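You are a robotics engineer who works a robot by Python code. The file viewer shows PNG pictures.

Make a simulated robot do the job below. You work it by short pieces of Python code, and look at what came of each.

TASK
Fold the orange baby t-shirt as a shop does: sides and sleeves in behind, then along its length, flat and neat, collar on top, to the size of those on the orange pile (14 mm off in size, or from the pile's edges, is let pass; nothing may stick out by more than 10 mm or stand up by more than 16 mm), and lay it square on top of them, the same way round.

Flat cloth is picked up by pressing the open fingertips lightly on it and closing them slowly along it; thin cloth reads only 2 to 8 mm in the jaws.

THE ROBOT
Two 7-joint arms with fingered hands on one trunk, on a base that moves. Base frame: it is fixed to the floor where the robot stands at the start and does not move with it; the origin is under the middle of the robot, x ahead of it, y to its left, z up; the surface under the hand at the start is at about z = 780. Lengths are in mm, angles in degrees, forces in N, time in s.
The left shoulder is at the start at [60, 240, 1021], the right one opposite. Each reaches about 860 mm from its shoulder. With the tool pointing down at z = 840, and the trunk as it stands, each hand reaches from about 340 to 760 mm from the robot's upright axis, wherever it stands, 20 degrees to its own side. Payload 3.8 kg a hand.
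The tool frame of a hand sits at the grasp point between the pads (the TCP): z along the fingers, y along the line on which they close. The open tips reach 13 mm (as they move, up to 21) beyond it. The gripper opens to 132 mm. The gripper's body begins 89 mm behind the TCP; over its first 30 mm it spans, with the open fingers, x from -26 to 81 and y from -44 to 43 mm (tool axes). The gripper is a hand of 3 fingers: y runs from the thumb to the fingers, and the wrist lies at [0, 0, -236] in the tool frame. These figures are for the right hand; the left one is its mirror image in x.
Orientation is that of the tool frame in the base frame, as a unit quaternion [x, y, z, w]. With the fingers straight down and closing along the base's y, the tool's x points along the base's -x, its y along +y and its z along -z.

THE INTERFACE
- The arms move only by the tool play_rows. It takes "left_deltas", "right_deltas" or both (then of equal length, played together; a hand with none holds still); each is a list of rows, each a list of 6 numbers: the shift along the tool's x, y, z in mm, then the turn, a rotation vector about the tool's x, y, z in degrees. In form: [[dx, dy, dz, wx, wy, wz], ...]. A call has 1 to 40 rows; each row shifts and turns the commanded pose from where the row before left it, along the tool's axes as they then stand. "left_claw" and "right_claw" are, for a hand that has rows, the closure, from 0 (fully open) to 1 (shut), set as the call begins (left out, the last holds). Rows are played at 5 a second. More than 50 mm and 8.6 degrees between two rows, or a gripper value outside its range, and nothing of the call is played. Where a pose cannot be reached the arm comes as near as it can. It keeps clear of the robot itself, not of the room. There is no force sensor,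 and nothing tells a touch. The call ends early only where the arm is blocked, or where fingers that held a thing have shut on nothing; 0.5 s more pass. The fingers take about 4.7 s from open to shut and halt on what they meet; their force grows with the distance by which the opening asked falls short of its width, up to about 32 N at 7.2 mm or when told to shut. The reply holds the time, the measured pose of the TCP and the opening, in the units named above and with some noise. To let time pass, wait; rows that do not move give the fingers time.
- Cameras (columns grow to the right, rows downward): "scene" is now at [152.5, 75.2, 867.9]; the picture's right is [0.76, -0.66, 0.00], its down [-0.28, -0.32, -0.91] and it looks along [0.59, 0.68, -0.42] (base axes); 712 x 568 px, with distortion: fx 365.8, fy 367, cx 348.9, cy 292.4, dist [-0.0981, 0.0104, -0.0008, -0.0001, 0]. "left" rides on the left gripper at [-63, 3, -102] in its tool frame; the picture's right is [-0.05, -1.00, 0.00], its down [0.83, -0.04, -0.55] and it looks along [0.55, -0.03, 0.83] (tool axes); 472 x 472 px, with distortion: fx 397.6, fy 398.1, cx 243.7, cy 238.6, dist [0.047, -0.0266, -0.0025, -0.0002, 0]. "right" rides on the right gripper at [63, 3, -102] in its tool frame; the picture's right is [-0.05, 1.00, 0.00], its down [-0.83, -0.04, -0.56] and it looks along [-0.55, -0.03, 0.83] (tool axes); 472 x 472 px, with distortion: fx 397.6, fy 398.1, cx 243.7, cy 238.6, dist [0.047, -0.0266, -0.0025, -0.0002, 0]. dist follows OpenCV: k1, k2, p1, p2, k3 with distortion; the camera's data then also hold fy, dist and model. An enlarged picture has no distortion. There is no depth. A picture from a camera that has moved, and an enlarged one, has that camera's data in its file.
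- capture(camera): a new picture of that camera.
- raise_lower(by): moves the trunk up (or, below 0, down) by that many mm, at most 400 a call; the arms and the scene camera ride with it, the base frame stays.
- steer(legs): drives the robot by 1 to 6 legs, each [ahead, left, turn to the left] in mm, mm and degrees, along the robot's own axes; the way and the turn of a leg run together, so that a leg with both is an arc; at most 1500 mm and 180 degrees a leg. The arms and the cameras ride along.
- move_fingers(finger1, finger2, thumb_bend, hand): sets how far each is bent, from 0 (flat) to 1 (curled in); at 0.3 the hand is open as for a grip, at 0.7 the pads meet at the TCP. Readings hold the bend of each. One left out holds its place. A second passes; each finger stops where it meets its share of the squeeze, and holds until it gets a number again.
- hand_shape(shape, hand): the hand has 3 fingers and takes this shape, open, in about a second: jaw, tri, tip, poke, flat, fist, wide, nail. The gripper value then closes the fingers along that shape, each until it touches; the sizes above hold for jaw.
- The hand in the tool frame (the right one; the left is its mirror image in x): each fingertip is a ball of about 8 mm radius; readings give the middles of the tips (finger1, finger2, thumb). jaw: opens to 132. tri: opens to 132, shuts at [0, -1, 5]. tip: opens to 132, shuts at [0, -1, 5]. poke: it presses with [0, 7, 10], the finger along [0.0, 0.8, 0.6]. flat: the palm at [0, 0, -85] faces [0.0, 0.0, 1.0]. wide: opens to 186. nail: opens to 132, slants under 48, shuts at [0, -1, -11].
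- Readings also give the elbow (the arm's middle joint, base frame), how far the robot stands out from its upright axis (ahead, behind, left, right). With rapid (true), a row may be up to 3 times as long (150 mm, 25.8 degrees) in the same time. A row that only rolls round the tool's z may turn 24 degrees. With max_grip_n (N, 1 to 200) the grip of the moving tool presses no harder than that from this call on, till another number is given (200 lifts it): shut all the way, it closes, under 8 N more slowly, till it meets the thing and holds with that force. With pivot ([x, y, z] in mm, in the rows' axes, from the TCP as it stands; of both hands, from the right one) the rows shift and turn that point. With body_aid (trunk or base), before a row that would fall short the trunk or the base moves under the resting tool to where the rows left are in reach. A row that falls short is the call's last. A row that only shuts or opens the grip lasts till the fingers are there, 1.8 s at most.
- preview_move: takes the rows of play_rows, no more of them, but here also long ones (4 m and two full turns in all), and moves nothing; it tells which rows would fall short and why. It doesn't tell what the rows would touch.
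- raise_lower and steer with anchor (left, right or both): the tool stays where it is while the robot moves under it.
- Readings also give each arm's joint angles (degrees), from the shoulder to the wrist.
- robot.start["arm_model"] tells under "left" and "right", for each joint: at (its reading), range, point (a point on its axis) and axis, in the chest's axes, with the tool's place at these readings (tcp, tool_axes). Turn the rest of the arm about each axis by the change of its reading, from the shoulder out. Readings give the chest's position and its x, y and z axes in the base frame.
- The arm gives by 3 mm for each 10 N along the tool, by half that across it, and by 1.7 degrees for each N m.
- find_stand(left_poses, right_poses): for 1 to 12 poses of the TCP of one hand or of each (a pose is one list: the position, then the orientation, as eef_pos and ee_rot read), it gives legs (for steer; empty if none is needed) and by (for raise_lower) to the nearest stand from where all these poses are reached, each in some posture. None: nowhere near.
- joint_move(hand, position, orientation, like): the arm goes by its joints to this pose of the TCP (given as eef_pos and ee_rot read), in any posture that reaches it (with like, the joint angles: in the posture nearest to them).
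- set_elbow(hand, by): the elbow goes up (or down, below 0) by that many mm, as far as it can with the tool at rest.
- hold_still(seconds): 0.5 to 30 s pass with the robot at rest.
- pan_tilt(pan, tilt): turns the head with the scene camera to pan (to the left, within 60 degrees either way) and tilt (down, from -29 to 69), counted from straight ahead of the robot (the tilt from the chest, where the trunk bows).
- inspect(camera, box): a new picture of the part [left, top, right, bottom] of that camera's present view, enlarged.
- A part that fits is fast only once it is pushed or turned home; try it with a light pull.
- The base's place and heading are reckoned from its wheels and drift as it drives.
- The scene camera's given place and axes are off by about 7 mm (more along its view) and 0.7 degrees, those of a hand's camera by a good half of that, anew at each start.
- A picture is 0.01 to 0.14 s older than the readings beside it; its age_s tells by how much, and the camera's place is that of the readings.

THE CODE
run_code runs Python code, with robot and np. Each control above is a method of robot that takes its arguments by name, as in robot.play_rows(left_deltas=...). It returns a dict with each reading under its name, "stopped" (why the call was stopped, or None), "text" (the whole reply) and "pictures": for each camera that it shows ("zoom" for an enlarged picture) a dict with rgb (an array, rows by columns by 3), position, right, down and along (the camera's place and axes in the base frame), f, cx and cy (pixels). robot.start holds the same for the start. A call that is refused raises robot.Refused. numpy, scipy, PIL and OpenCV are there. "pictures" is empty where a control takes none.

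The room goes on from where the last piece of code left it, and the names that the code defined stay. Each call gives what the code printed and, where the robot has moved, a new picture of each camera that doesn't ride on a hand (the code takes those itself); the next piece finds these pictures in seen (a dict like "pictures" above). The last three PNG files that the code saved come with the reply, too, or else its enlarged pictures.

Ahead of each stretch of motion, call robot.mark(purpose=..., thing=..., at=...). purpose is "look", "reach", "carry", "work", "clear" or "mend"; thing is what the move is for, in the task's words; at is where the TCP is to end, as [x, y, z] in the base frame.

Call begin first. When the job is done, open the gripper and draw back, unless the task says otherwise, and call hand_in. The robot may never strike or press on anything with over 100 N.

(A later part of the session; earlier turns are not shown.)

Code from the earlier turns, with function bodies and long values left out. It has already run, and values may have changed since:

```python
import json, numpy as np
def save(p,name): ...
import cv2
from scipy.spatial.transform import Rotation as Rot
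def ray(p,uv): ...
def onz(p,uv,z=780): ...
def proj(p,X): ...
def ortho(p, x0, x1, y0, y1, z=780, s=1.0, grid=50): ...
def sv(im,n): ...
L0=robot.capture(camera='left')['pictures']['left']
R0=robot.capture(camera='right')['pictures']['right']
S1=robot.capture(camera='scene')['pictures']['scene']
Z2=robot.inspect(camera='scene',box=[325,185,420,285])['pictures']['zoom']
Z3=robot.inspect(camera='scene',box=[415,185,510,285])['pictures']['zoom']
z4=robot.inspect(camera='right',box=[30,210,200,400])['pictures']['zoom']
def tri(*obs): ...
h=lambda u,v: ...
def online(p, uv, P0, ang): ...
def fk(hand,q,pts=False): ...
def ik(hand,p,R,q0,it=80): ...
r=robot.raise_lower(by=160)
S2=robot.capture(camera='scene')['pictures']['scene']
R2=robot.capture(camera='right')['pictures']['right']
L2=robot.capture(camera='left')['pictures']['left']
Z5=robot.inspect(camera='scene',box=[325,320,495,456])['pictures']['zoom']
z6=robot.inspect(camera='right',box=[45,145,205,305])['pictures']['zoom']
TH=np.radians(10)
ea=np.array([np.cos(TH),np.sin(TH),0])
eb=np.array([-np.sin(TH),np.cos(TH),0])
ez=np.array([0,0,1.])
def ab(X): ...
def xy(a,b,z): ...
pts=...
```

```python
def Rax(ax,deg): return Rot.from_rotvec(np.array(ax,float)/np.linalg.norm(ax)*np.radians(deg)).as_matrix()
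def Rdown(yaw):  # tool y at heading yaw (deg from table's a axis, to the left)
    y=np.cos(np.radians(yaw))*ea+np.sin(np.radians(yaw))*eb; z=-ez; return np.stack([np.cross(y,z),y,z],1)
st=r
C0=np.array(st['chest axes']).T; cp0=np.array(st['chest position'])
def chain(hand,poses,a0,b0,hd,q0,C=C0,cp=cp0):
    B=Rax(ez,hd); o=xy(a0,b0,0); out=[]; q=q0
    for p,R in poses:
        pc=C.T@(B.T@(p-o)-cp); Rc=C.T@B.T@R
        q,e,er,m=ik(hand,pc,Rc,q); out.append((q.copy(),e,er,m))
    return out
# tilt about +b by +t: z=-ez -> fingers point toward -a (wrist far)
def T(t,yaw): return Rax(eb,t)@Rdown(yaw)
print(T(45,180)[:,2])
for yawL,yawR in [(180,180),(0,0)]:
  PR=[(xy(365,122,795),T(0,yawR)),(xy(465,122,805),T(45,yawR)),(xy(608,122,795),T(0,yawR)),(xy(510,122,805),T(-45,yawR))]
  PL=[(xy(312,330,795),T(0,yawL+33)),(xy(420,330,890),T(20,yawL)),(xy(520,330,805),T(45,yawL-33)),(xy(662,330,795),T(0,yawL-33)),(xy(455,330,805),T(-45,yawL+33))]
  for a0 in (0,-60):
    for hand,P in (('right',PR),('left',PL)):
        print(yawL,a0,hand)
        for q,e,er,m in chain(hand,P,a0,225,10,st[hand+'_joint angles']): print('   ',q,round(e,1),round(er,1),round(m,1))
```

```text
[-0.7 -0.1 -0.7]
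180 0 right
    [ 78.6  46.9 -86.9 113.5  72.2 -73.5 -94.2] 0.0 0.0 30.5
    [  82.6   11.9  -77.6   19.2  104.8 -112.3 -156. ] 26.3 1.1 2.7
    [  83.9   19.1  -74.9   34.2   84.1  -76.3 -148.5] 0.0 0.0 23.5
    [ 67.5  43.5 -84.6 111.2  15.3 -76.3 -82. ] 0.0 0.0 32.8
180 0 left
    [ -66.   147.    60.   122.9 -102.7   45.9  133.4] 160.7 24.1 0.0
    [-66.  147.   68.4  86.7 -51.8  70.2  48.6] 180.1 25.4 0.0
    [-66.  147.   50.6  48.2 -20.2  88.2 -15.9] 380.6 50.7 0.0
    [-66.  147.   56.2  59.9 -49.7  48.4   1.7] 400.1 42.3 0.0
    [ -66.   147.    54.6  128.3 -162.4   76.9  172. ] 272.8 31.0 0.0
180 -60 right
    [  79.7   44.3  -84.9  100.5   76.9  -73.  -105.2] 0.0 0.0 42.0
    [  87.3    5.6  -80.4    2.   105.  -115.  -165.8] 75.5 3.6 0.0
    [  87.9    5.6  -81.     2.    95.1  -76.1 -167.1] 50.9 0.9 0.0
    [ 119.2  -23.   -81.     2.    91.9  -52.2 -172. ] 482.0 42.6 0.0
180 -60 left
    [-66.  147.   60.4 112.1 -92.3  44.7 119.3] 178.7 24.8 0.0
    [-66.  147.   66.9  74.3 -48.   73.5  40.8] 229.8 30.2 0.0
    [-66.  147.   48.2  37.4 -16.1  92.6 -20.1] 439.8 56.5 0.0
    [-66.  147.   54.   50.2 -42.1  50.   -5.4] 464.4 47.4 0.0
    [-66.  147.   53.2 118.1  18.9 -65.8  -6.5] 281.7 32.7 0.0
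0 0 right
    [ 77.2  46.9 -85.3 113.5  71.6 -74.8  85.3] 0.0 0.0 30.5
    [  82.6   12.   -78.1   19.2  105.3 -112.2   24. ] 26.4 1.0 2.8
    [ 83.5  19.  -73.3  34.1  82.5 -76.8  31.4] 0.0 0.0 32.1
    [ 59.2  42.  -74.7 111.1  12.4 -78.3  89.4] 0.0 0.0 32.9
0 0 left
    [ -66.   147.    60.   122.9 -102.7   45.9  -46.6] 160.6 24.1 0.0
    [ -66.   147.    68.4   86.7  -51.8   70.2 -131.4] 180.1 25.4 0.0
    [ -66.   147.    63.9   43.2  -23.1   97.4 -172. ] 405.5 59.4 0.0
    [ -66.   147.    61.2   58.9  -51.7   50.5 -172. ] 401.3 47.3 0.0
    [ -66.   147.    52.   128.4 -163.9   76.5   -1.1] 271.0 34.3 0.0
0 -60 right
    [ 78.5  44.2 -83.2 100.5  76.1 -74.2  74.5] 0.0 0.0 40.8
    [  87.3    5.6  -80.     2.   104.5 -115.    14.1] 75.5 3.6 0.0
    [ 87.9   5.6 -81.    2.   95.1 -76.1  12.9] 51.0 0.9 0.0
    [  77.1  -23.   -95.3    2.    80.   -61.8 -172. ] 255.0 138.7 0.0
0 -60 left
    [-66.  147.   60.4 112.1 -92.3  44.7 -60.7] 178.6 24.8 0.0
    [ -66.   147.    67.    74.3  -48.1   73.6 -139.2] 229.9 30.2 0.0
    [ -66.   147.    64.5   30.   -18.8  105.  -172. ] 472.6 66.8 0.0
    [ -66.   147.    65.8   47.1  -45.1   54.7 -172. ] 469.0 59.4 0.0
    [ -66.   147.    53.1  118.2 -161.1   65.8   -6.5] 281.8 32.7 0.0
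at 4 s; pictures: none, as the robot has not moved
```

```python
def chest(h):
    f=h/160; pit=np.radians(31.7+(9.4-31.7)*f); cp=np.array([53.1-61.9*f,0,1013.6+163.3*f])
    return Rax([0,1,0],np.degrees(pit)),cp
# find mirrored seed for left
qR=np.array([78.6,46.9,-86.9,113.5,72.2,-73.5,-94.2]); pR,RR=fk('right',qR)
for s in ([1,1,1,1,1,1,1],[1,1,-1,1,-1,-1,-1],[1,1,1,1,1,-1,1],[1,1,-1,1,-1,1,-1]):
    print(s,pR,fk('left',qR*s)[0])
```

```text
[1, 1, 1, 1, 1, 1, 1] [ 430.9 -102.5 -315.7] [ 431.   102.6 -315.6]
[1, 1, -1, 1, -1, -1, -1] [ 430.9 -102.5 -315.7] [ 42.7 512.9 350.3]
[1, 1, 1, 1, 1, -1, 1] [ 430.9 -102.5 -315.7] [369.3 -25.2 114.9]
[1, 1, -1, 1, -1, 1, -1] [ 430.9 -102.5 -315.7] [ 28.  766.5 -25.1]
at 4 s; pictures: none, as the robot has not moved
```

```python
def best(hand,p,R,a0,b0,hd,h,seeds=None):
    C,cp=chest(h); res=[]
    for q0 in seeds or ([80,45,-85,100,72,-73,0],[130,40,-80,80,110,-95,0],[50,20,-40,80,30,-80,0]):
        res.append(chain(hand,[(p,R)],a0,b0,hd,q0,C,cp)[0])
    res.sort(key=lambda t:(round(t[1]+5*t[2],0),-t[3])); return res[0]
for h in (0,80,160):
  for a0 in (0,30):
    s=f'h{h} a{a0}: '
    for nm,hand,p,R in [('R nearG','right',xy(365,122,795),T(0,0)),('R near45','right',xy(470,122,805),T(45,0)),('R near30','right',xy(470,122,805),T(30,0)),('R farG','right',xy(608,122,795),T(0,0)),('R far45','right',xy(505,122,805),T(-45,0)),
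      ('L nearG','left',xy(312,330,795),T(0,33)),('L near30','left',xy(530,330,805),T(30,-33)),('L near15','left',xy(530,330,805),T(15,-33)),('L farG','left',xy(662,330,795),T(0,-33)),('L far45','left',xy(445,330,805),T(-45,33))]:
        q,e,er,m=best(hand,p,R,a0,210,10,h); s+=f'{nm} {e:.0f}/{er:.0f}/m{m:.0f} | '
    print(s)
```

```text
h0 a0: R nearG 0/0/m11 | R near45 0/0/m5 | R near30 0/0/m17 | R farG 0/0/m29 | R far45 0/0/m7 | L nearG 10/2/m0 | L near30 0/0/m11 | L near15 0/0/m22 | L farG 0/0/m27 | L far45 20/4/m0 | 
h0 a30: R nearG 0/0/m6 | R near45 0/0/m9 | R near30 0/0/m19 | R farG 0/0/m30 | R far45 0/0/m3 | L nearG 39/7/m0 | L near30 0/0/m14 | L near15 0/0/m24 | L farG 0/0/m28 | L far45 45/9/m0 | 
h80 a0: R nearG 0/0/m19 | R near45 0/0/m4 | R near30 0/0/m20 | R farG 0/0/m35 | R far45 0/0/m18 | L nearG 0/0/m6 | L near30 0/0/m12 | L near15 0/0/m27 | L farG 0/0/m32 | L far45 0/0/m7 | 
h80 a30: R nearG 0/0/m13 | R near45 0/0/m9 | R near30 0/0/m23 | R farG 0/0/m36 | R far45 0/0/m15 | L nearG 0/0/m1 | L near30 0/0/m16 | L near15 0/0/m29 | L farG 0/0/m34 | L far45 0/0/m3 | 
h160 a0: R nearG 0/0/m32 | R near45 34/1/m0 | R near30 0/0/m19 | R farG 0/0/m29 | R far45 0/0/m33 | L nearG 0/0/m19 | L near30 27/1/m0 | L near15 0/0/m29 | L farG 41/1/m0 | L far45 0/0/m22 | 
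h160 a30: R nearG 0/0/m26 | R near45 8/0/m2 | R near30 0/0/m23 | R farG 0/0/m40 | R far45 0/0/m29 | L nearG 0/0/m14 | L near30 0/0/m13 | L near15 0/0/m31 | L farG 8/0/m3 | L far45 0/0/m17 |
at 4 s; pictures: none, as the robot has not moved
```

```python
print('easel beam',ab(onz(L2,[[5,45],[55,3]],50)))
robot.mark(purpose='reach',thing='orange baby t-shirt',at=[315,335,1098])
r=robot.steer(legs=[[-14,211,10.2]])
print(r['stopped'],r['robot x, y, heading'])
r=robot.raise_lower(by=-70)
r=robot.pan_tilt(pan=8,tilt=40)
print(r['text'])
S3=robot.capture(camera='scene')['pictures']['scene']
R3=robot.capture(camera='right')['pictures']['right']
sv(R3['rgb'],'a.png')
```

```text
easel beam [[ 317.1 1049.1   50. ]
 [ 397.   871.3   50. ]]
None [-33.1, 208.4, 10.2]
t: 9.7
left_eef_pos: [166.8, 675.8, 1120.3]
left_ee_rot: [-0.089, 0.996, 0.0, 0.004]
left_opening: 131.9
left_shape: jaw
left_bend: [0.3, 0.3, 0.3]
left_fingertips: [[-12.6, 74.7, 5.0], [11.6, 73.7, 5.0], [-0.2, -74.5, 3.2]]
left_joint angles: [-63.5, 97.3, 122.7, 114.1, -58.3, 115.0, -56.7]
left_elbow: [-86.0, 755.0, 1215.0]
right_eef_pos: [313.8, 337.5, 1105.7]
right_ee_rot: [-0.091, 0.996, 0.002, -0.002]
right_opening: 131.9
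right_shape: jaw
right_bend: [0.3, 0.3, 0.3]
right_fingertips: [[11.0, 74.5, 4.9], [-11.6, 74.3, 5.9], [0.1, -75.1, 3.9]]
right_joint angles: [126.0, 26.5, -48.7, 93.2, 106.8, -115.2, 11.1]
right_elbow: [385.8, 80.0, 1205.9]
trunk travel left (down, up): [-403.0, 78.0]
robot x, y, heading: [-33.1, 208.6, 10.2]
stands out: [450.0, 280.0, 620.0, 300.0]
chest position: [-0.1, 215.2, 1103.7]
chest axes: [[0.9028, 0.1629, -0.3981], [-0.1776, 0.9841, 0.0], [0.3918, 0.0707, 0.9173]]
head pan, tilt: [8.1, 39.9]
at 10 s; pictures: scene, a.png
```

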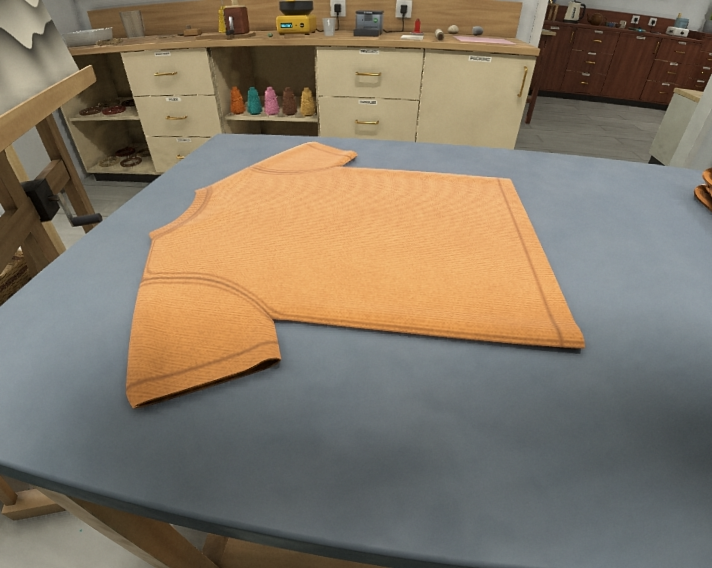

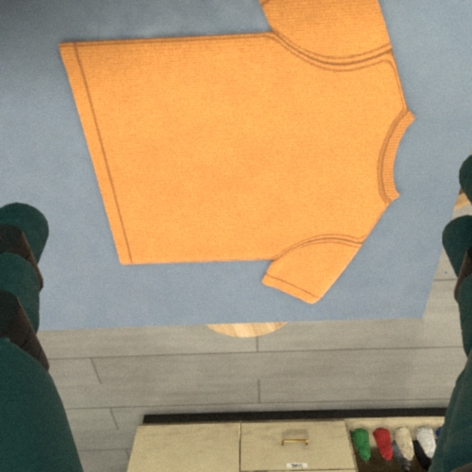

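```python
def orth(p,a0,a1,b0,b1,z=784,s=1.5,grid=50):
    q=dict(p)
    for k in ('position','right','down','along'): q[k]=ab(np.array(p[k]))
    return ortho(q,a0,a1,b0,b1,z,s,grid)
sv(orth(S3,220,760,50,550,s=1.6),'a.png'); sv(orth(R3,220,760,50,550,s=1.6),'b.png')
P={'hemN':((585,347),(59,43)),'hemF':((511,179),(120,264)),'pitN':((274,319),(272,33)),'pitF':((341,167),(272,260)),'neckN':((149,234),(414,117)),'neckF':((195,190),(399,196)),'tipF':((312,142),(315,304)),'lowF':((357,153),(262,283))}
for k,(s,rr) in P.items():
    t=tri((S3,s),(R3,rr)); print(k,ab(onz(S3,s,783))[0],ab(onz(R3,rr,783))[0],ab(t[0]),t[1])
print(ab(onz(S3,[(133,407),(281,359)],783)))
print({k:v for k,v in S3.items() if k!='rgb'})
```

```text
hemN [350.5 107.2 783. ] [353.8 105.2 783. ] [354.3 103.9 779.1] [0.3, 0.3]
hemF [599.7 102.3 783. ] [617. 105. 783.] [624.4  97.7 772.9] [2.9, 2.9]
pitN [348.1 294.6 783. ] [353.3 308.  783. ] [356.6 304.  772.3] [5.1, 5.1]
pitF [600.9 293.8 783. ] [620.1 306.9 783. ] [630.4 303.3 770.9] [4.5, 4.5]
neckN [432.4 433.9 783. ] [439.5 457.6 783. ] [447.3 456.4 771.3] [7.2, 7.2]
neckF [521.  435.1 783. ] [532.8 458.3 783. ] [542.  456.8 771.7] [6.9, 6.9]
tipF [686.4 347.6 783. ] [701.6 368.1 783. ] [712.7 362.4 773.7] [8.0, 8.0]
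lowF [650.8 281.6 783. ] [659.  292.9 783. ] [664.9 288.2 777.4] [4.9, 4.9]
[[275.5 347.2 783. ]
 [318.  281.4 783. ]]
{'position': array([152.2, 255.7, 940.1]), 'right': array([ 0.3, -0.9,  0. ]), 'down': array([-0.6, -0.2, -0.8]), 'along': array([ 0.7,  0.2, -0.6]), 'f': 365.8, 'cx': 348.9, 'cy': 292.4, 'fy': 367.0, 'dist': array([-0.1,  0. , -0. , -0. ,  0. ]), 'model': 'radial', 'age_s': 0.018}
at 10 s; pictures: a.png, b.png
```

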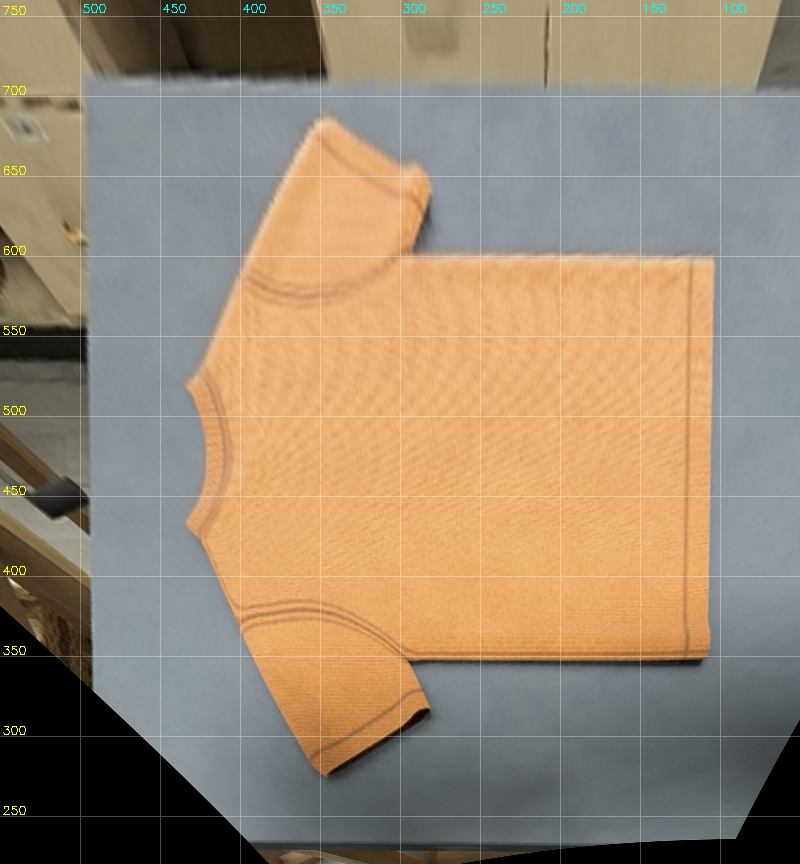

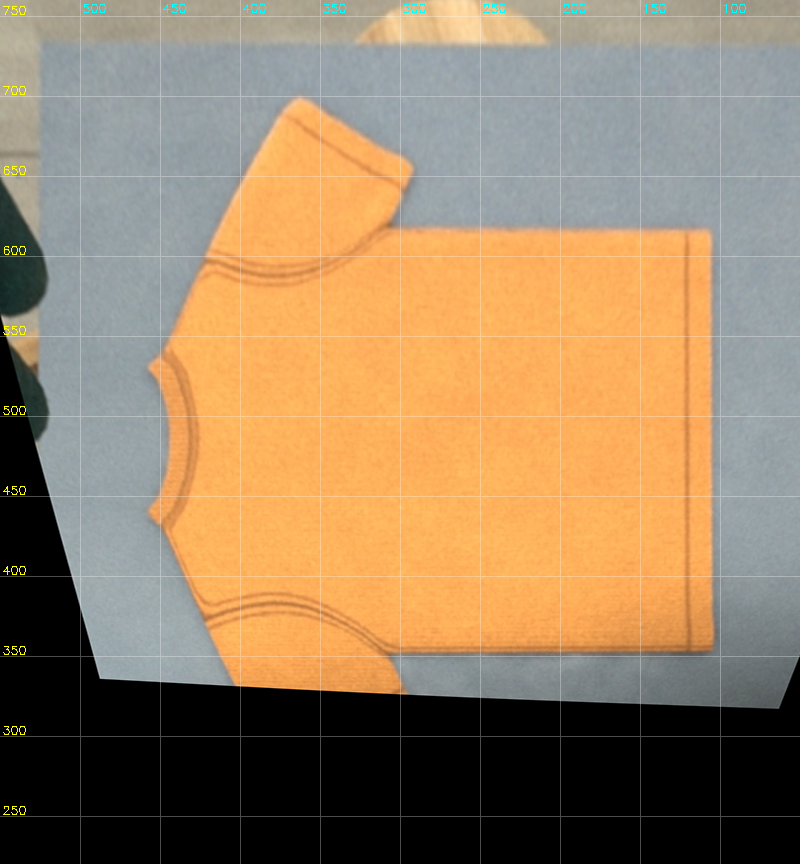

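```python
from scipy.spatial.transform import Slerp
last=r
def meas(hand,rr=None):
    rr=rr or last
    return np.array(rr[hand+'_eef_pos'],float),Rot.from_quat(rr[hand+'_ee_rot']).as_matrix()
cmd={hd:meas(hd) for hd in ('left','right')}
def mkrows(start,poses):
    p0,R0=start; rows=[]
    for p,R in poses:
        rows.append([float(x) for x in np.r_[R0.T@(p-p0),np.degrees(Rot.from_matrix(R0.T@R).as_rotvec())]]); p0,R0=p,R
    return rows
def line(A,B,n,ease=True):
    sl=Slerp([0,1],Rot.from_matrix([A[1],B[1]])); out=[]
    for i in range(1,n+1):
        t=i/n; t=(0.5*t+0.5*t*t*(3-2*t)) if ease else t
        out.append((A[0]+(B[0]-A[0])*t,sl(min(t,1)).as_matrix()))
    return out
def status(rr=None):
    rr=rr or last
    for hd in ('left','right'):
        p,R=meas(hd,rr); c=cmd[hd]
        print(f"{hd:5s} ab {ab(p)} err {ab(p-c[0])} rot {ab(np.degrees(Rot.from_matrix(R@c[1].T).as_rotvec()))} open {rr[hd+'_opening']} q {rr[hd+'_joint angles']} tips {rr[hd+'_fingertips']}")
    print('t',rr['t'],'stopped',rr['stopped'],'chest',rr['chest position'])
def play(L=None,R=None,lc=None,rc=None,preview=False,quiet=False,**kw):
    global last
    a={}
    if L is not None: a['left_deltas']=mkrows(cmd['left'],L)
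    if R is not None: a['right_deltas']=mkrows(cmd['right'],R)
    if preview:
        o=robot.preview_move(**a); print(o['text']); return o
    if lc is not None: a['left_claw']=lc
    if rc is not None: a['right_claw']=rc
    last=robot.play_rows(**a,**kw)
    if L is not None: cmd['left']=L[-1]
    if R is not None: cmd['right']=R[-1]
    if not quiet: status()
    if last['stopped']: print(last['text'])
    return last
def cap(c): return robot.capture(camera=c)['pictures'][c]
def zoom(c,box): return robot.inspect(camera=c,box=[int(round(x)) for x in box])['pictures']['zoom']
hovR=(xy(366,127,900),Rdown(180)); hovL=(xy(309,335,930),Rdown(33))
play(R=line(cmd['right'],hovR,16),preview=True)
Cc=np.array(last['chest axes']).T; cpc=np.array(last['chest position'])
def ikw(hand,pose,q0):
    Cc=np.array(last['chest axes']).T; cpc=np.array(last['chest position'])
    return ik(hand,Cc.T@(pose[0]-cpc),Cc.T@pose[1],q0)
for z in (1000,930,795):
    print(z,ikw('left',(xy(309,335,z),Rdown(33)),[90,45,-85,110,72,-73,90]))
print(ikw('right',hovR,last['right_joint angles']))
```

```text
every row is in reach
right fingertips at the last pose, as now bent (base frame): [[267.0, 164.0, 895.0], [263.0, 188.0, 895.0], [412.0, 202.0, 896.0]]
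1000 (array([130.2,  70.5, -74.8, 138. , 117.8, -85.2, 128.4]), np.float64(3.0520788183157715e-13), np.float64(3.0155812684006717e-14), np.float64(6.017077242927741))
930 (array([121.8,  67.7, -80.3, 142.3, 104.3, -79.9, 132.8]), np.float64(1.0634429903501374e-13), np.float64(3.385375204505011e-14), np.float64(1.6542650811471447))
795 (array([ 95. ,  59.2, -82.1, 140.7,  74.8, -82. , 136.6]), np.float64(1.2710574864626038e-13), np.float64(1.5826464372454958e-14), np.float64(3.2631327595178163))
(array([115.5,  58.6, -80.4, 129.4,  97.6, -81.7, -84.3]), np.float64(1.4281732235759946e-13), np.float64(3.3593626940921467e-15), np.float64(14.624223688022255))
at 10 s; pictures: scene
```

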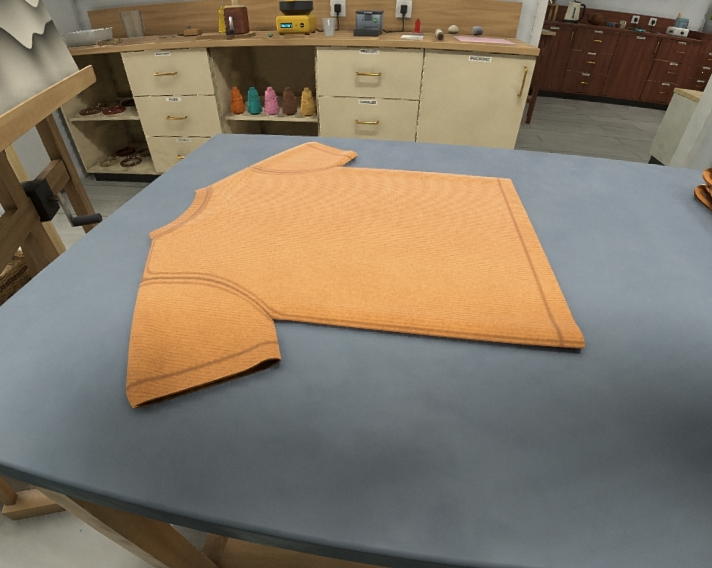

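```python
robot.mark(purpose='reach',thing='near hem corner of the t-shirt',at=list(xy(366,127,960)))
hovR=(xy(366,127,960),Rdown(180))
play(R=line(cmd['right'],hovR,16))
R4=cap('right')
robot.mark(purpose='reach',thing='near sleeve of the t-shirt',at=list(xy(315,340,960)))
hovL=(xy(315,340,960),Rdown(33))
try:
    last=robot.joint_move(hand='left',position=[float(x) for x in hovL[0]],orientation=[float(x) for x in Rot.from_matrix(hovL[1]).as_quat()],like=[122,66,-78,139,108,-82,130])
    cmd['left']=hovL; status()
except robot.Refused as e: print('refused',e)
L4=cap('left'); sv(R4['rgb'],'a.png'); sv(L4['rgb'],'b.png')
```

```text
left  ab [ 281.6  636.5 1120.7] err [-0.  -0.1  0.4] rot [0. 0. 0.] open 131.9 q [-63.6, 97.2, 122.5, 114.2, -58.4, 114.8, -56.8] tips [[-12.6, 74.7, 5.0], [11.6, 73.7, 5.0], [-0.2, -74.5, 3.2]]
right ab [365.7 126.3 960.8] err [-0.3 -0.7  0.8] rot [ 0.2 -0.  -0. ] open 131.9 q [106.4, 55.6, -57.7, 127.1, 102.2, -99.6, -82.9] tips [[11.0, 74.5, 4.9], [-11.6, 74.3, 5.9], [0.1, -75.1, 3.9]]
t 13.3 stopped None chest [-0.5, 215.1, 1104.9]
left  ab [315.1 339.8 960.2] err [ 0.1 -0.2  0.2] rot [-0.2  0.1  0.1] open 131.9 q [121.3, 69.7, -74.1, 140.1, 109.5, -84.2, 129.8] tips [[-12.6, 74.7, 5.0], [11.6, 73.7, 5.0], [-0.2, -74.5, 3.2]]
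right ab [365.5 126.8 959.7] err [-0.5 -0.2 -0.3] rot [ 0.1  0.1 -0.2] open 131.9 q [106.5, 55.6, -58.1, 127.0, 102.2, -99.3, -82.9] tips [[11.0, 74.5, 4.9], [-11.6, 74.3, 5.9], [0.1, -75.1, 3.9]]
t 20.9 stopped None chest [-0.6, 215.2, 1105.2]
at 21 s; pictures: scene, a.png, b.png
```

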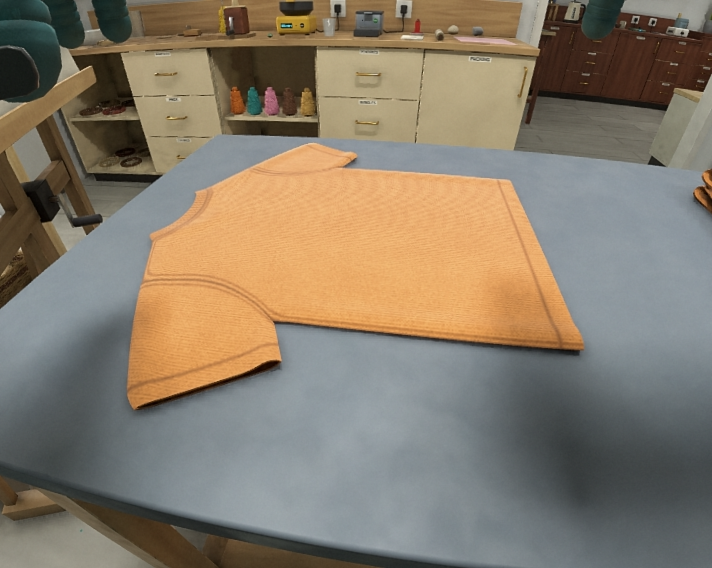

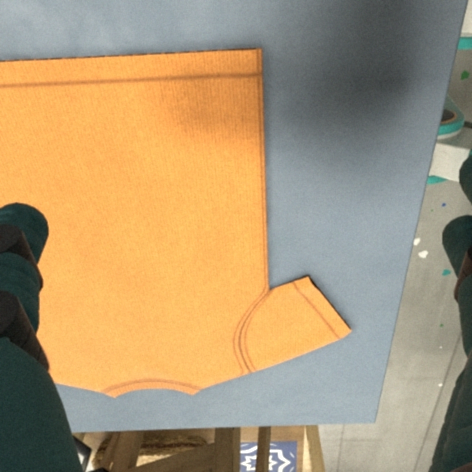

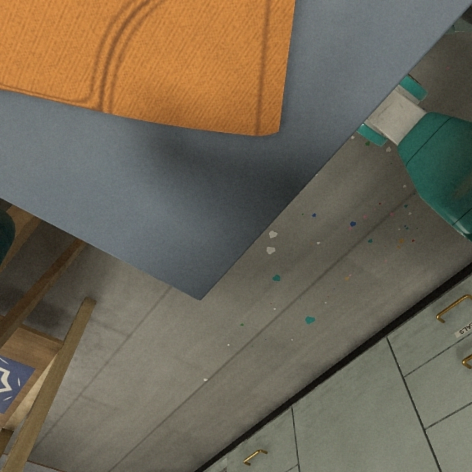

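```python
S4=cap('scene'); R4b=cap('right'); st4=last
robot.mark(purpose='reach',thing='near hem corner and near sleeve of the t-shirt',at=list(xy(364,127,835)))
pR=(xy(364,127,835),Rdown(180)); pL=(xy(310,336,835),Rdown(33))
play(L=line(cmd['left'],pL,19),R=line(cmd['right'],pR,19),lc=0.8,rc=0.8)
st5=last
R5=cap('right'); L5=cap('left'); S5=cap('scene'); sv(R5['rgb'],'a.png'); sv(L5['rgb'],'b.png')
```

```text
left  ab [310.  336.9 834.7] err [ 0.   0.9 -0.3] rot [-0.3  0.2  0.1] open 25.2 q [106.8, 62.7, -86.5, 142.5, 83.4, -77.0, 136.7] tips [[-11.7, 20.9, 6.2], [12.3, 20.7, 5.9], [-0.2, -22.8, 3.3]]
right ab [364.2 127.2 834.6] err [ 0.2  0.2 -0.4] rot [0.1 0.1 0.1] open 25.5 q [93.1, 52.5, -68.2, 128.8, 82.3, -91.9, -83.9] tips [[11.4, 20.9, 5.5], [-11.9, 21.9, 5.1], [0.5, -22.3, 4.4]]
t 25.2 stopped None chest [-0.4, 215.2, 1104.7]
at 25 s; pictures: scene, a.png, b.png
```

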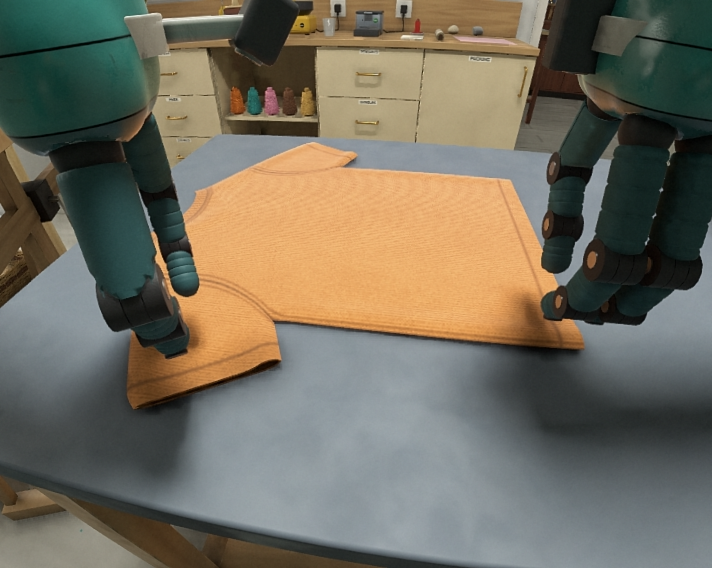

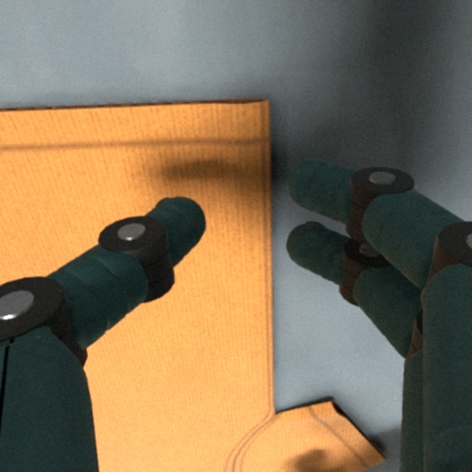

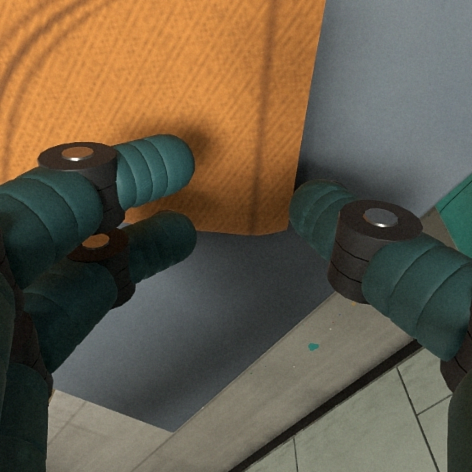

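```python
ZA=zoom('scene',[510,215,660,365]); sv(ZA['rgb'],'a.png')
ZB=zoom('scene',[90,230,290,420]); sv(ZB['rgb'],'b.png')
def tipsW(hand,rr):
    p,R=meas(hand,rr); return np.array(rr[hand+'_fingertips'])@R.T+p
def drawtips(p,hand,rr,im=None,sc=2):
    if im is None: im=cv2.resize(p['rgb'],None,fx=sc,fy=sc,interpolation=cv2.INTER_CUBIC)
    for X in tipsW(hand,rr):
        uv=(proj(p,X)[0]+.5)*sc-.5; d=(X-p['position'])@p['along']
        cv2.circle(im,(int(round(uv[0])),int(round(uv[1]))),int(round(8*p['f']/d*sc)),(255,0,0),1)
    return im
g=lambda im:(255*(im/255.)**0.6).astype(np.uint8)
sv(np.vstack([g(drawtips(R5,'right',st5))[200:620],g(drawtips(L5,'left',st5))[200:620]]),'c.png')
for hd,p,z in (('right',R5,ZA),('left',L5,ZB)):
    print(hd,proj(p,tipsW(hd,st5)),proj(z,tipsW(hd,st5)))
```

```text
right [[308.5 175.7]
 [308.9 242.1]
 [167.4 216.5]] [[440.2 304.3]
 [260.9 290.8]
 [254.9 120.2]]
left [[175.7 173.1]
 [179.4 240.8]
 [317.4 218.1]] [[333.3 116.8]
 [188.5 150. ]
 [269.7 276. ]]
at 25 s; pictures: a.png, b.png, c.png
```

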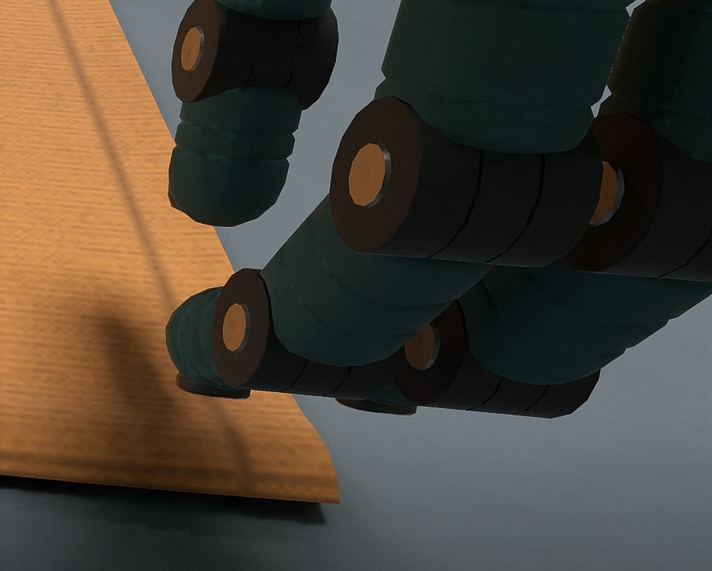

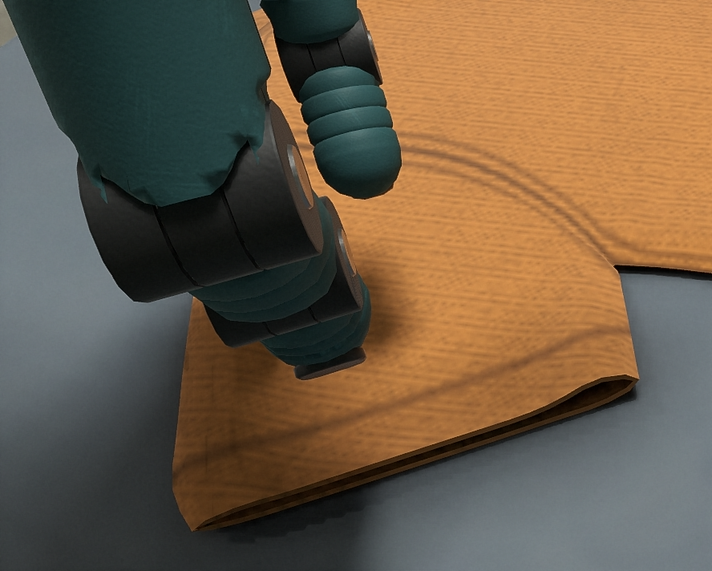

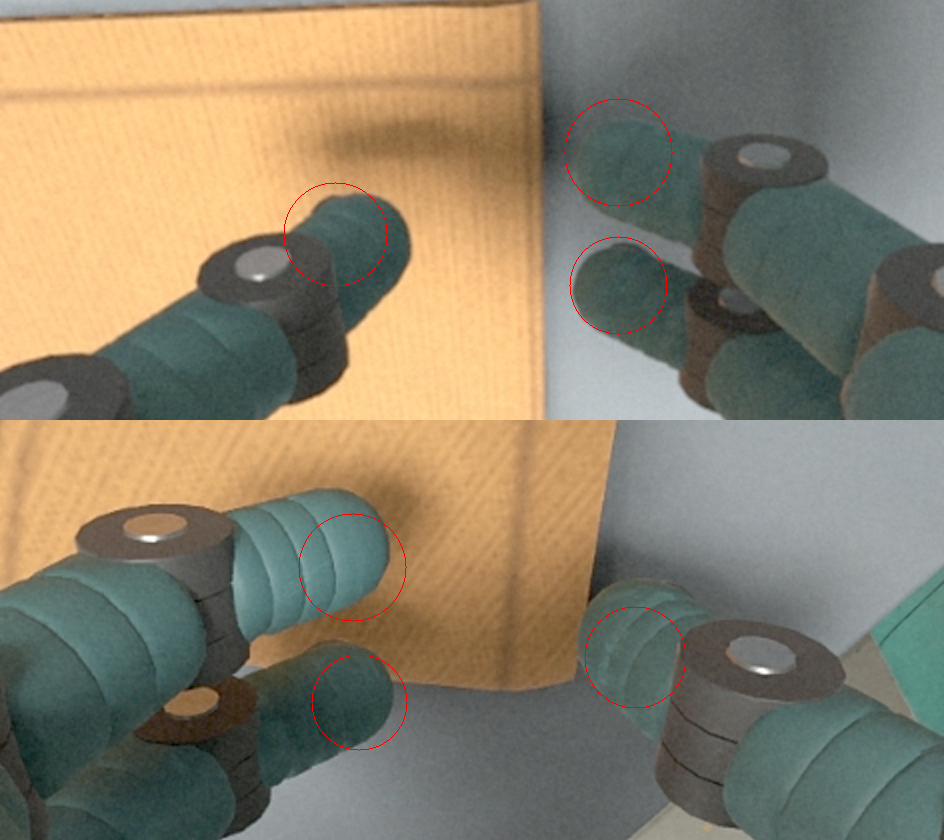

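```python
OBS={
'R0':{'hemN':(375,14),'hemF':(385,287),'tabFR':(88,400)},
'R2':{'hemF':(353,215),'tabFR':(120,319)},
'R3':{'hemN':(59,43),'hemF':(120,264),'pitN':(272,33),'pitF':(272,260),'neckN':(414,117),'neckF':(399,196),'tipF':(315,304),'lowF':(262,283),'tabFL':(419,319)},
'R4':{'hemN':(262,48),'pitN':(270,288),'lowN':(308,276),'tipN':(352,331),'neckN':(196,395),'neckF':(114,397),'tabNL':(375,423)},
'R5':{'hemN':(270,99),'pitN':(274,413),'lowN':(332,400)},
'L0':{'tipN':(262,149),'lowN':(346,82),'pitN':(326,36),'tabNL':(97,211)},
'L2':{'tipN':(259,99),'lowN':(320,48),'pitN':(304,13),'tabNL':(136,149)},
'L4':{'tipN':(279,133),'tabNL':(201,300)},
'L5':{'tipN':(288,231),'tabNL':(174,431)},
'S3':{'hemN':(585,347),'hemF':(511,179),'pitN':(274,319),'pitF':(341,167),'neckN':(149,234),'neckF':(195,190),'tipF':(312,142),'lowF':(357,153),'tipN':(133,407),'lowN':(281,359),'tabFL':(218,134)},
'S0':{'hemN':(489,301),'hemF':(570,219),'pitN':(268,239),'tipN':(155,249),'neckN':(250,201),'neckF':(305,191)},
'S1':{'hemF':(138,256)},'S2':{'hemF':(161,404)}}
def montage(items,R=9,sc=7,cols=8):
    tiles=[]
    for nm,im,(u,v) in items:
        M=np.array([[1/sc,0,u-R],[0,1/sc,v-R]])
        t=cv2.warpAffine(im,M,(2*R*sc,2*R*sc),flags=cv2.INTER_CUBIC|cv2.WARP_INVERSE_MAP)
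        cv2.circle(t,(R*sc,R*sc),2,(0,0,255),-1); cv2.putText(t,nm,(1,11),0,0.4,(255,255,255),1); tiles.append(t)
    while len(tiles)%cols: tiles.append(np.zeros_like(tiles[0]))
    return np.vstack([np.hstack(tiles[i:i+cols]) for i in range(0,len(tiles),cols)])
sv(montage([(k+' '+n,globals()[k]['rgb'],uv) for k,d in OBS.items() for n,uv in d.items()]),'a.png')
```

```text
at 25 s; pictures: a.png
```

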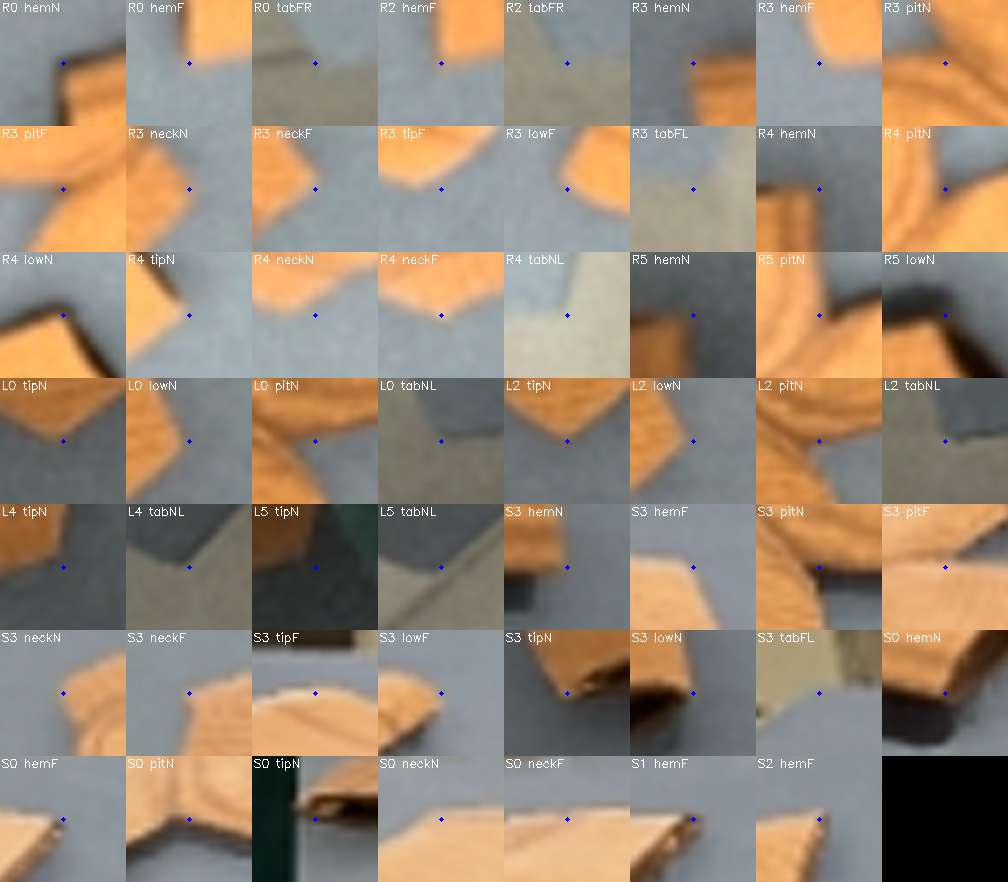

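```python
from scipy.optimize import least_squares
OBS['R3']['tipF']=(312,304); OBS['R3']['pitF']=(273,259.5); OBS['R3']['lowF']=(261,281); OBS['R3']['neckF']=(399.5,195)
OBS['R4']['neckN']=(193,394.5); OBS['R4']['tipN']=(351.5,330); OBS['R5']['hemN']=(269,99); OBS['R5']['lowN']=(331,400.5)
OBS['L0']['lowN']=(345,82); OBS['L2']['lowN']=(318.7,47.5); OBS['L0']['tipN']=(261.3,148.5); OBS['L4']['tipN']=(278.3,131.5); OBS['L5']['tipN']=(286.5,229.5); OBS['L5']['tabNL']=(173.5,432)
OBS['S3']['hemN']=(584.5,347.5); OBS['S3']['hemF']=(510.5,178.3); OBS['S3']['pitF']=(343,166.3); OBS['S3']['tipN']=(133,408); OBS['S3']['tabFL']=(217,133.5); OBS['S0']['tipN']=(152.7,247); OBS['S0']['pitN']=(266.5,238.5)
del OBS['S0']['neckN'],OBS['S0']['neckF']
for nm in ('Z2','Z3','Z5','z4','z6','ZA','ZB'): OBS[nm]={}
nmof={id(Z2):'Z2',id(Z3):'Z3',id(Z5):'Z5',id(z4):'z4',id(z6):'z6'}
for k,v in pts.items():
    if k.startswith('far'): continue
    for o in v:
        if o: OBS[nmof[id(o[0])]]['P'+k]=o[1]
OBS['ZA']['hemN']=(339,502); OBS['ZB']['tipN']=(195,531); OBS['ZB']['lowN']=(638,379); OBS['ZB']['pitN']=(618,266)
tR=tipsW('right',st5); tL=tipsW('left',st5)
TIPS=[('R5',tR[0],(313.8,183.8)),('R5',tR[1],(309.8,244.3)),('R5',tR[2],(181.3,221.3)),('L5',tL[0],(166.3,162.8)),('L5',tL[1],(171.3,236.3)),('L5',tL[2],(317.3,207.3)),('ZA',tR[2],(228,170)),('ZB',tL[0],(357,156))]
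CAM=lambda n:{'R':'right','z':'right','L':'left','S':'scene','Z':'scene'}[n[0]]
GRP={'z4':'R0','z6':'R2','Z2':'S1','Z3':'S1','Z5':'S2','ZA':'S5','ZB':'S5'}
PRE={'R0','R2','L0','L2','S0','S1','S2'}
def corr(p,m,e=None,odo=None):
    q=dict(p); A=np.stack([p['right'],p['down'],p['along']],1); u,_,vt=np.linalg.svd(A); A=u@vt
    pos=np.array(p['position'])+A@m[:3]; A=A@Rot.from_rotvec(np.radians(m[3:6])).as_matrix()
    if e is not None: pos=pos+e[:3]; A=Rot.from_rotvec(np.radians(e[3:6])).as_matrix()@A
    if odo is not None: B=Rax(ez,odo[2]); pos=B@pos+np.array([odo[0],odo[1],0]); A=B@A
    q.update(position=pos,right=A[:,0],down=A[:,1],along=A[:,2]); return q
names=sorted({n for d in OBS.values() for n in d}); groups=sorted({GRP.get(k,k) for k in OBS})
X0={n:np.mean([onz(globals()[k],d[n],820 if (n[0]=='P' and n[1]!='b') else 782)[0] for k,d in OBS.items() if n in d],0) for n in names}
cams=['scene','left','right']
def unpack(x):
    M={c:x[6*i:6*i+6] for i,c in enumerate(cams)}; o=18
    E={g_:x[o+6*i:o+6*i+6] for i,g_ in enumerate(groups)}; o+=6*len(groups)
    X={n:x[o+3*i:o+3*i+3] for i,n in enumerate(names)}; o+=3*len(names)
    return M,E,X,x[o:o+3],x[o+3]
def res(x,verbose=False):
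    M,E,X,odo,zt=unpack(x); out=[]
    for k,d in OBS.items():
        g_=GRP.get(k,k); p=corr(globals()[k],M[CAM(k)],E[g_],odo if g_ in PRE else None)
        sg=max(0.7,p['f']/700*1.0)
        e=(proj(p,np.array([X[n] for n in d]))-np.array(list(d.values())))/sg; out+=list(e.ravel())
        if verbose: print(k,{n:tuple(np.round(v,1).tolist()) for n,v in zip(d,e)})
    for k,Xt,uv in TIPS:
        if CAM(k)=='scene':
            p=corr(globals()[k],M['scene'],E['S5']); Xt=Xt+E['R5' if k=='ZA' else 'L5'][:3]; sg=10
        else: p=corr(globals()[k],M[CAM(k)]); sg=2.2
        e=(proj(p,Xt)[0]-uv)/sg; out+=list(e)
        if verbose: print('tip',k,e)
    out+=list(M['scene']/[4,4,7,.5,.5,.5])+list(M['left']/[2.5,2.5,6,.3,.3,.3])+list(M['right']/[2.5,2.5,6,.3,.3,.3])
    for g_ in groups: out+=list(E[g_]/([1,1,1,.15,.15,.15] if g_[0]=='S' else [2,2,2,.25,.25,.25]))
    out+=list(odo/[3,3,.3])+[(zt-780)/6]
    for n in names:
        if n.startswith('tab'): out.append((X[n][2]-zt)/0.7)
        elif n[0]!='P': out.append((X[n][2]-zt-4)/2)
        elif n[1]=='b': out.append((X[n][2]-zt-4)/3)
    return np.array(out)
x0=np.r_[np.zeros(18+6*len(groups)),np.concatenate([X0[n] for n in names]),0,0,0,780]
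sol=least_squares(res,x0,loss='soft_l1',f_scale=1.5,max_nfev=60)
M,E,X,odo,zt=unpack(sol.x); res(sol.x,True)
print(M,odo,zt)
for n in names: print(n,ab(X[n]))
for g_ in groups: print(g_,E[g_])
```

```text
R0 {'hemN': (0.3, 0.5), 'hemF': (-0.2, -0.2), 'tabFR': (0.8, 0.5)}
R2 {'hemF': (0.1, -0.8), 'tabFR': (-1.1, -0.6)}
R3 {'hemN': (0.3, 0.1), 'hemF': (0.2, 0.1), 'pitN': (-0.2, -1.4), 'pitF': (-1.9, 0.1), 'neckN': (0.2, 1.2), 'neckF': (-1.0, 0.2), 'tipF': (-0.2, 0.1), 'lowF': (0.4, 0.3), 'tabFL': (1.5, -0.5)}
R4 {'hemN': (0.2, -0.6), 'pitN': (-1.3, 1.2), 'lowN': (-0.3, 0.3), 'tipN': (0.4, -0.2), 'neckN': (1.7, -1.1), 'neckF': (-0.1, 0.2), 'tabNL': (-0.3, 0.1)}
R5 {'hemN': (0.1, -0.1), 'pitN': (1.2, -0.3), 'lowN': (-1.1, 0.3)}
L0 {'tipN': (1.5, -0.1), 'lowN': (0.4, 0.6), 'pitN': (-1.4, 0.0), 'tabNL': (-0.3, -0.7)}
L2 {'tipN': (1.0, -0.9), 'lowN': (-0.0, 0.2), 'pitN': (-0.9, 0.8), 'tabNL': (-0.0, -0.2)}
L4 {'tipN': (-0.2, 0.1), 'tabNL': (0.1, 0.2)}
L5 {'tipN': (-0.4, -0.1), 'tabNL': (0.6, 0.2)}
S3 {'hemN': (0.5, 0.4), 'hemF': (-0.7, -0.3), 'pitN': (0.4, -0.2), 'pitF': (-1.6, -0.2), 'neckN': (-0.2, -0.6), 'neckF': (-0.9, 0.2), 'tipF': (-0.2, 0.0), 'lowF': (0.3, 0.9), 'tipN': (0.2, -0.4), 'lowN': (-0.1, 0.3), 'tabFL': (2.6, -0.2)}
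S0 {'hemN': (-0.4, -0.4), 'hemF': (0.1, -0.3), 'pitN': (0.6, 0.4), 'tipN': (-0.5, 0.2)}
S1 {'hemF': (0.5, -0.3)}
S2 {'hemF': (0.4, 0.0)}
Z2 {'PneckL': (0.7, -0.1), 'PhemL': (-1.0, -0.2), 'PshL': (-0.5, -0.0), 'PbneckL': (0.2, 0.2), 'PbhemL': (-0.0, -0.0)}
Z3 {'PneckR': (0.5, 0.0), 'PhemR': (0.2, 0.1), 'PshR': (-0.4, 0.2), 'PbneckR': (-0.0, 0.1), 'PflapR': (0.0, 0.0)}
Z5 {'PneckL': (-0.3, -0.3), 'PneckR': (-0.4, -0.1), 'PhemL': (0.8, 0.6), 'PhemR': (-0.1, -0.3), 'PshL': (0.3, 0.4), 'PshR': (0.5, -0.4), 'PbneckL': (-0.5, -0.2), 'PbneckR': (0.2, 0.1), 'PbhemL': (-0.5, 0.3), 'PflapR': (-0.0, -0.0)}
z4 {'PneckL': (0.5, -0.5), 'PhemL': (-0.6, -0.0), 'PshL': (-0.2, 0.5), 'PbneckL': (-0.2, -0.4), 'PbhemL': (-0.3, 0.1)}
z6 {'PneckL': (-0.1, 0.3), 'PneckR': (0.2, -0.0), 'PhemL': (0.4, 0.6), 'PhemR': (0.2, -0.2), 'PshL': (-0.1, -0.1), 'PshR': (0.1, -0.3), 'PbneckL': (-0.2, 0.4), 'PbneckR': (0.3, 0.2), 'PbhemL': (-0.4, 0.2)}
ZA {'hemN': (-0.3, -0.0)}
ZB {'tipN': (-0.7, 0.2), 'lowN': (0.1, 0.3), 'pitN': (1.1, -0.9)}
tip R5 [-0.1 -0.7]
tip R5 [1.7 0.5]
tip R5 [-1.4 -0.1]
tip L5 [-0.4 -1. ]
tip L5 [-0.3 -0.5]
tip L5 [1.5 1.4]
tip ZA [-0.1  0.6]
tip ZB [ 1.4 -0.1]
{'scene': array([ -2.7,  -8.3, -17.7,  -0.6,  -0.2,  -0.1]), 'left': array([ 0.8,  0.6, 10.3, -0.6,  0.1, -0. ]), 'right': array([-2.1, -1.5, -5.5, -0.2, -0.2,  0. ])} [-0.8  1.3 -0.3] 782.0714508024482
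PbhemL [ 488.5 -125.1  785.7]
PbneckL [ 469.9 -160.3  788.7]
PbneckR [ 467.  -245.6  791.4]
PflapR [ 478.9 -235.5  828.7]
PhemL [ 486.9 -131.8  826.5]
PhemR [ 484.8 -281.3  826.3]
PneckL [ 469.  -167.   829.5]
PneckR [ 468.6 -252.6  832.2]
PshL [ 494.5 -132.9  832.8]
PshR [ 489.9 -279.9  833.7]
hemF [619.9  98.  785.8]
hemN [353.5  99.6 785.7]
lowF [655.6 286.7 790. ]
lowN [317.8 288.1 786.4]
neckF [533.3 454.  785.8]
neckN [441.3 454.1 785.5]
pitF [622.9 301.5 784.9]
pitN [352.8 303.4 783.8]
tabFL [746.1 522.3 782.1]
tabFR [ 738.4 -310.1  782. ]
tabNL [227.7 527.9 782.1]
tipF [705.4 359.  786. ]
tipN [271.7 359.8 785.7]
L0 [-0.9 -0.4 -1.  -0.1  0.  -0.1]
L2 [-0.8  0.3 -1.3  0.   0.1 -0. ]
L4 [-0.5  2.8  0.9  0.2  0.1  0. ]
L5 [-1.3  4.6 -0.1  0.1  0.   0.3]
R0 [ 2.5 -0.5  0.  -0.  -0.2 -0. ]
R2 [ 2.6 -0.9 -0.7 -0.2 -0.1 -0.1]
R3 [ 1.2 -1.1  0.8 -0.  -0.3 -0. ]
R4 [ 0.3 -1.9  0.1 -0.3  0.   0. ]
R5 [-0.4 -1.9 -0.3 -0.2  0.   0. ]
S0 [-0.3  0.8  0.3 -0.  -0.1  0.1]
S1 [-0.1  0.1 -0.2  0.1  0.  -0.1]
S2 [-0.2 -0.3 -0.5 -0.1  0.1 -0. ]
S3 [ 0.2 -0.1  0.2  0.   0.   0. ]
S5 [ 0.1 -0.1  0.4  0.1 -0.  -0. ]
at 25 s; pictures: none, as the robot has not moved
```

```python
MM={k:v.copy() for k,v in M.items()}
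def cc(c): return corr(cap(c),MM[c])
def zc(c,box): return corr(zoom(c,box),MM[c])
def look(P,w=80,c='scene',full=None):
    p=full or cc(c); u,v=proj(p,P)[0]; H,W=p['rgb'].shape[:2]; hw=w; hh=w*H/W
    u=np.clip(u,hw,W-hw); v=np.clip(v,hh,H-hh)
    return zc(c,[u-hw,v-hh,u+hw,v+hh])
gR=(xy(368,123,801),Rdown(180)); gL=(xy(308.5,328,801),Rdown(33))
robot.mark(purpose='reach',thing='near hem corner and near sleeve of the t-shirt',at=list(xy(368,123,796)))
play(L=line(cmd['left'],gL,6),R=line(cmd['right'],gR,6))
a=look(xy(365,120,790),75); b=look(xy(305,330,790),95); sv(np.hstack([g(a['rgb']),g(b['rgb'])]),'a.png')
R6=cc('right'); L6=cc('left'); sv(np.hstack([g(R6['rgb']),g(L6['rgb'])]),'b.png')
```

```text
left  ab [307.9 328.8 800.6] err [-0.6  0.8 -0.4] rot [0.1 0.2 0.1] open 25.2 q [102.8, 58.4, -89.4, 140.4, 76.9, -76.7, 139.0] tips [[-11.7, 20.9, 6.2], [12.3, 20.7, 5.9], [-0.2, -22.8, 3.3]]
right ab [367.3 123.6 800.9] err [-0.7  0.6 -0.1] rot [0.1 0.1 0.1] open 25.5 q [89.6, 52.1, -70.9, 127.3, 77.1, -89.5, -85.6] tips [[11.4, 20.9, 5.5], [-11.9, 21.9, 5.1], [0.5, -22.3, 4.4]]
t 26.7 stopped None chest [-0.4, 215.2, 1104.7]
at 27 s; pictures: scene, a.png, b.png
```

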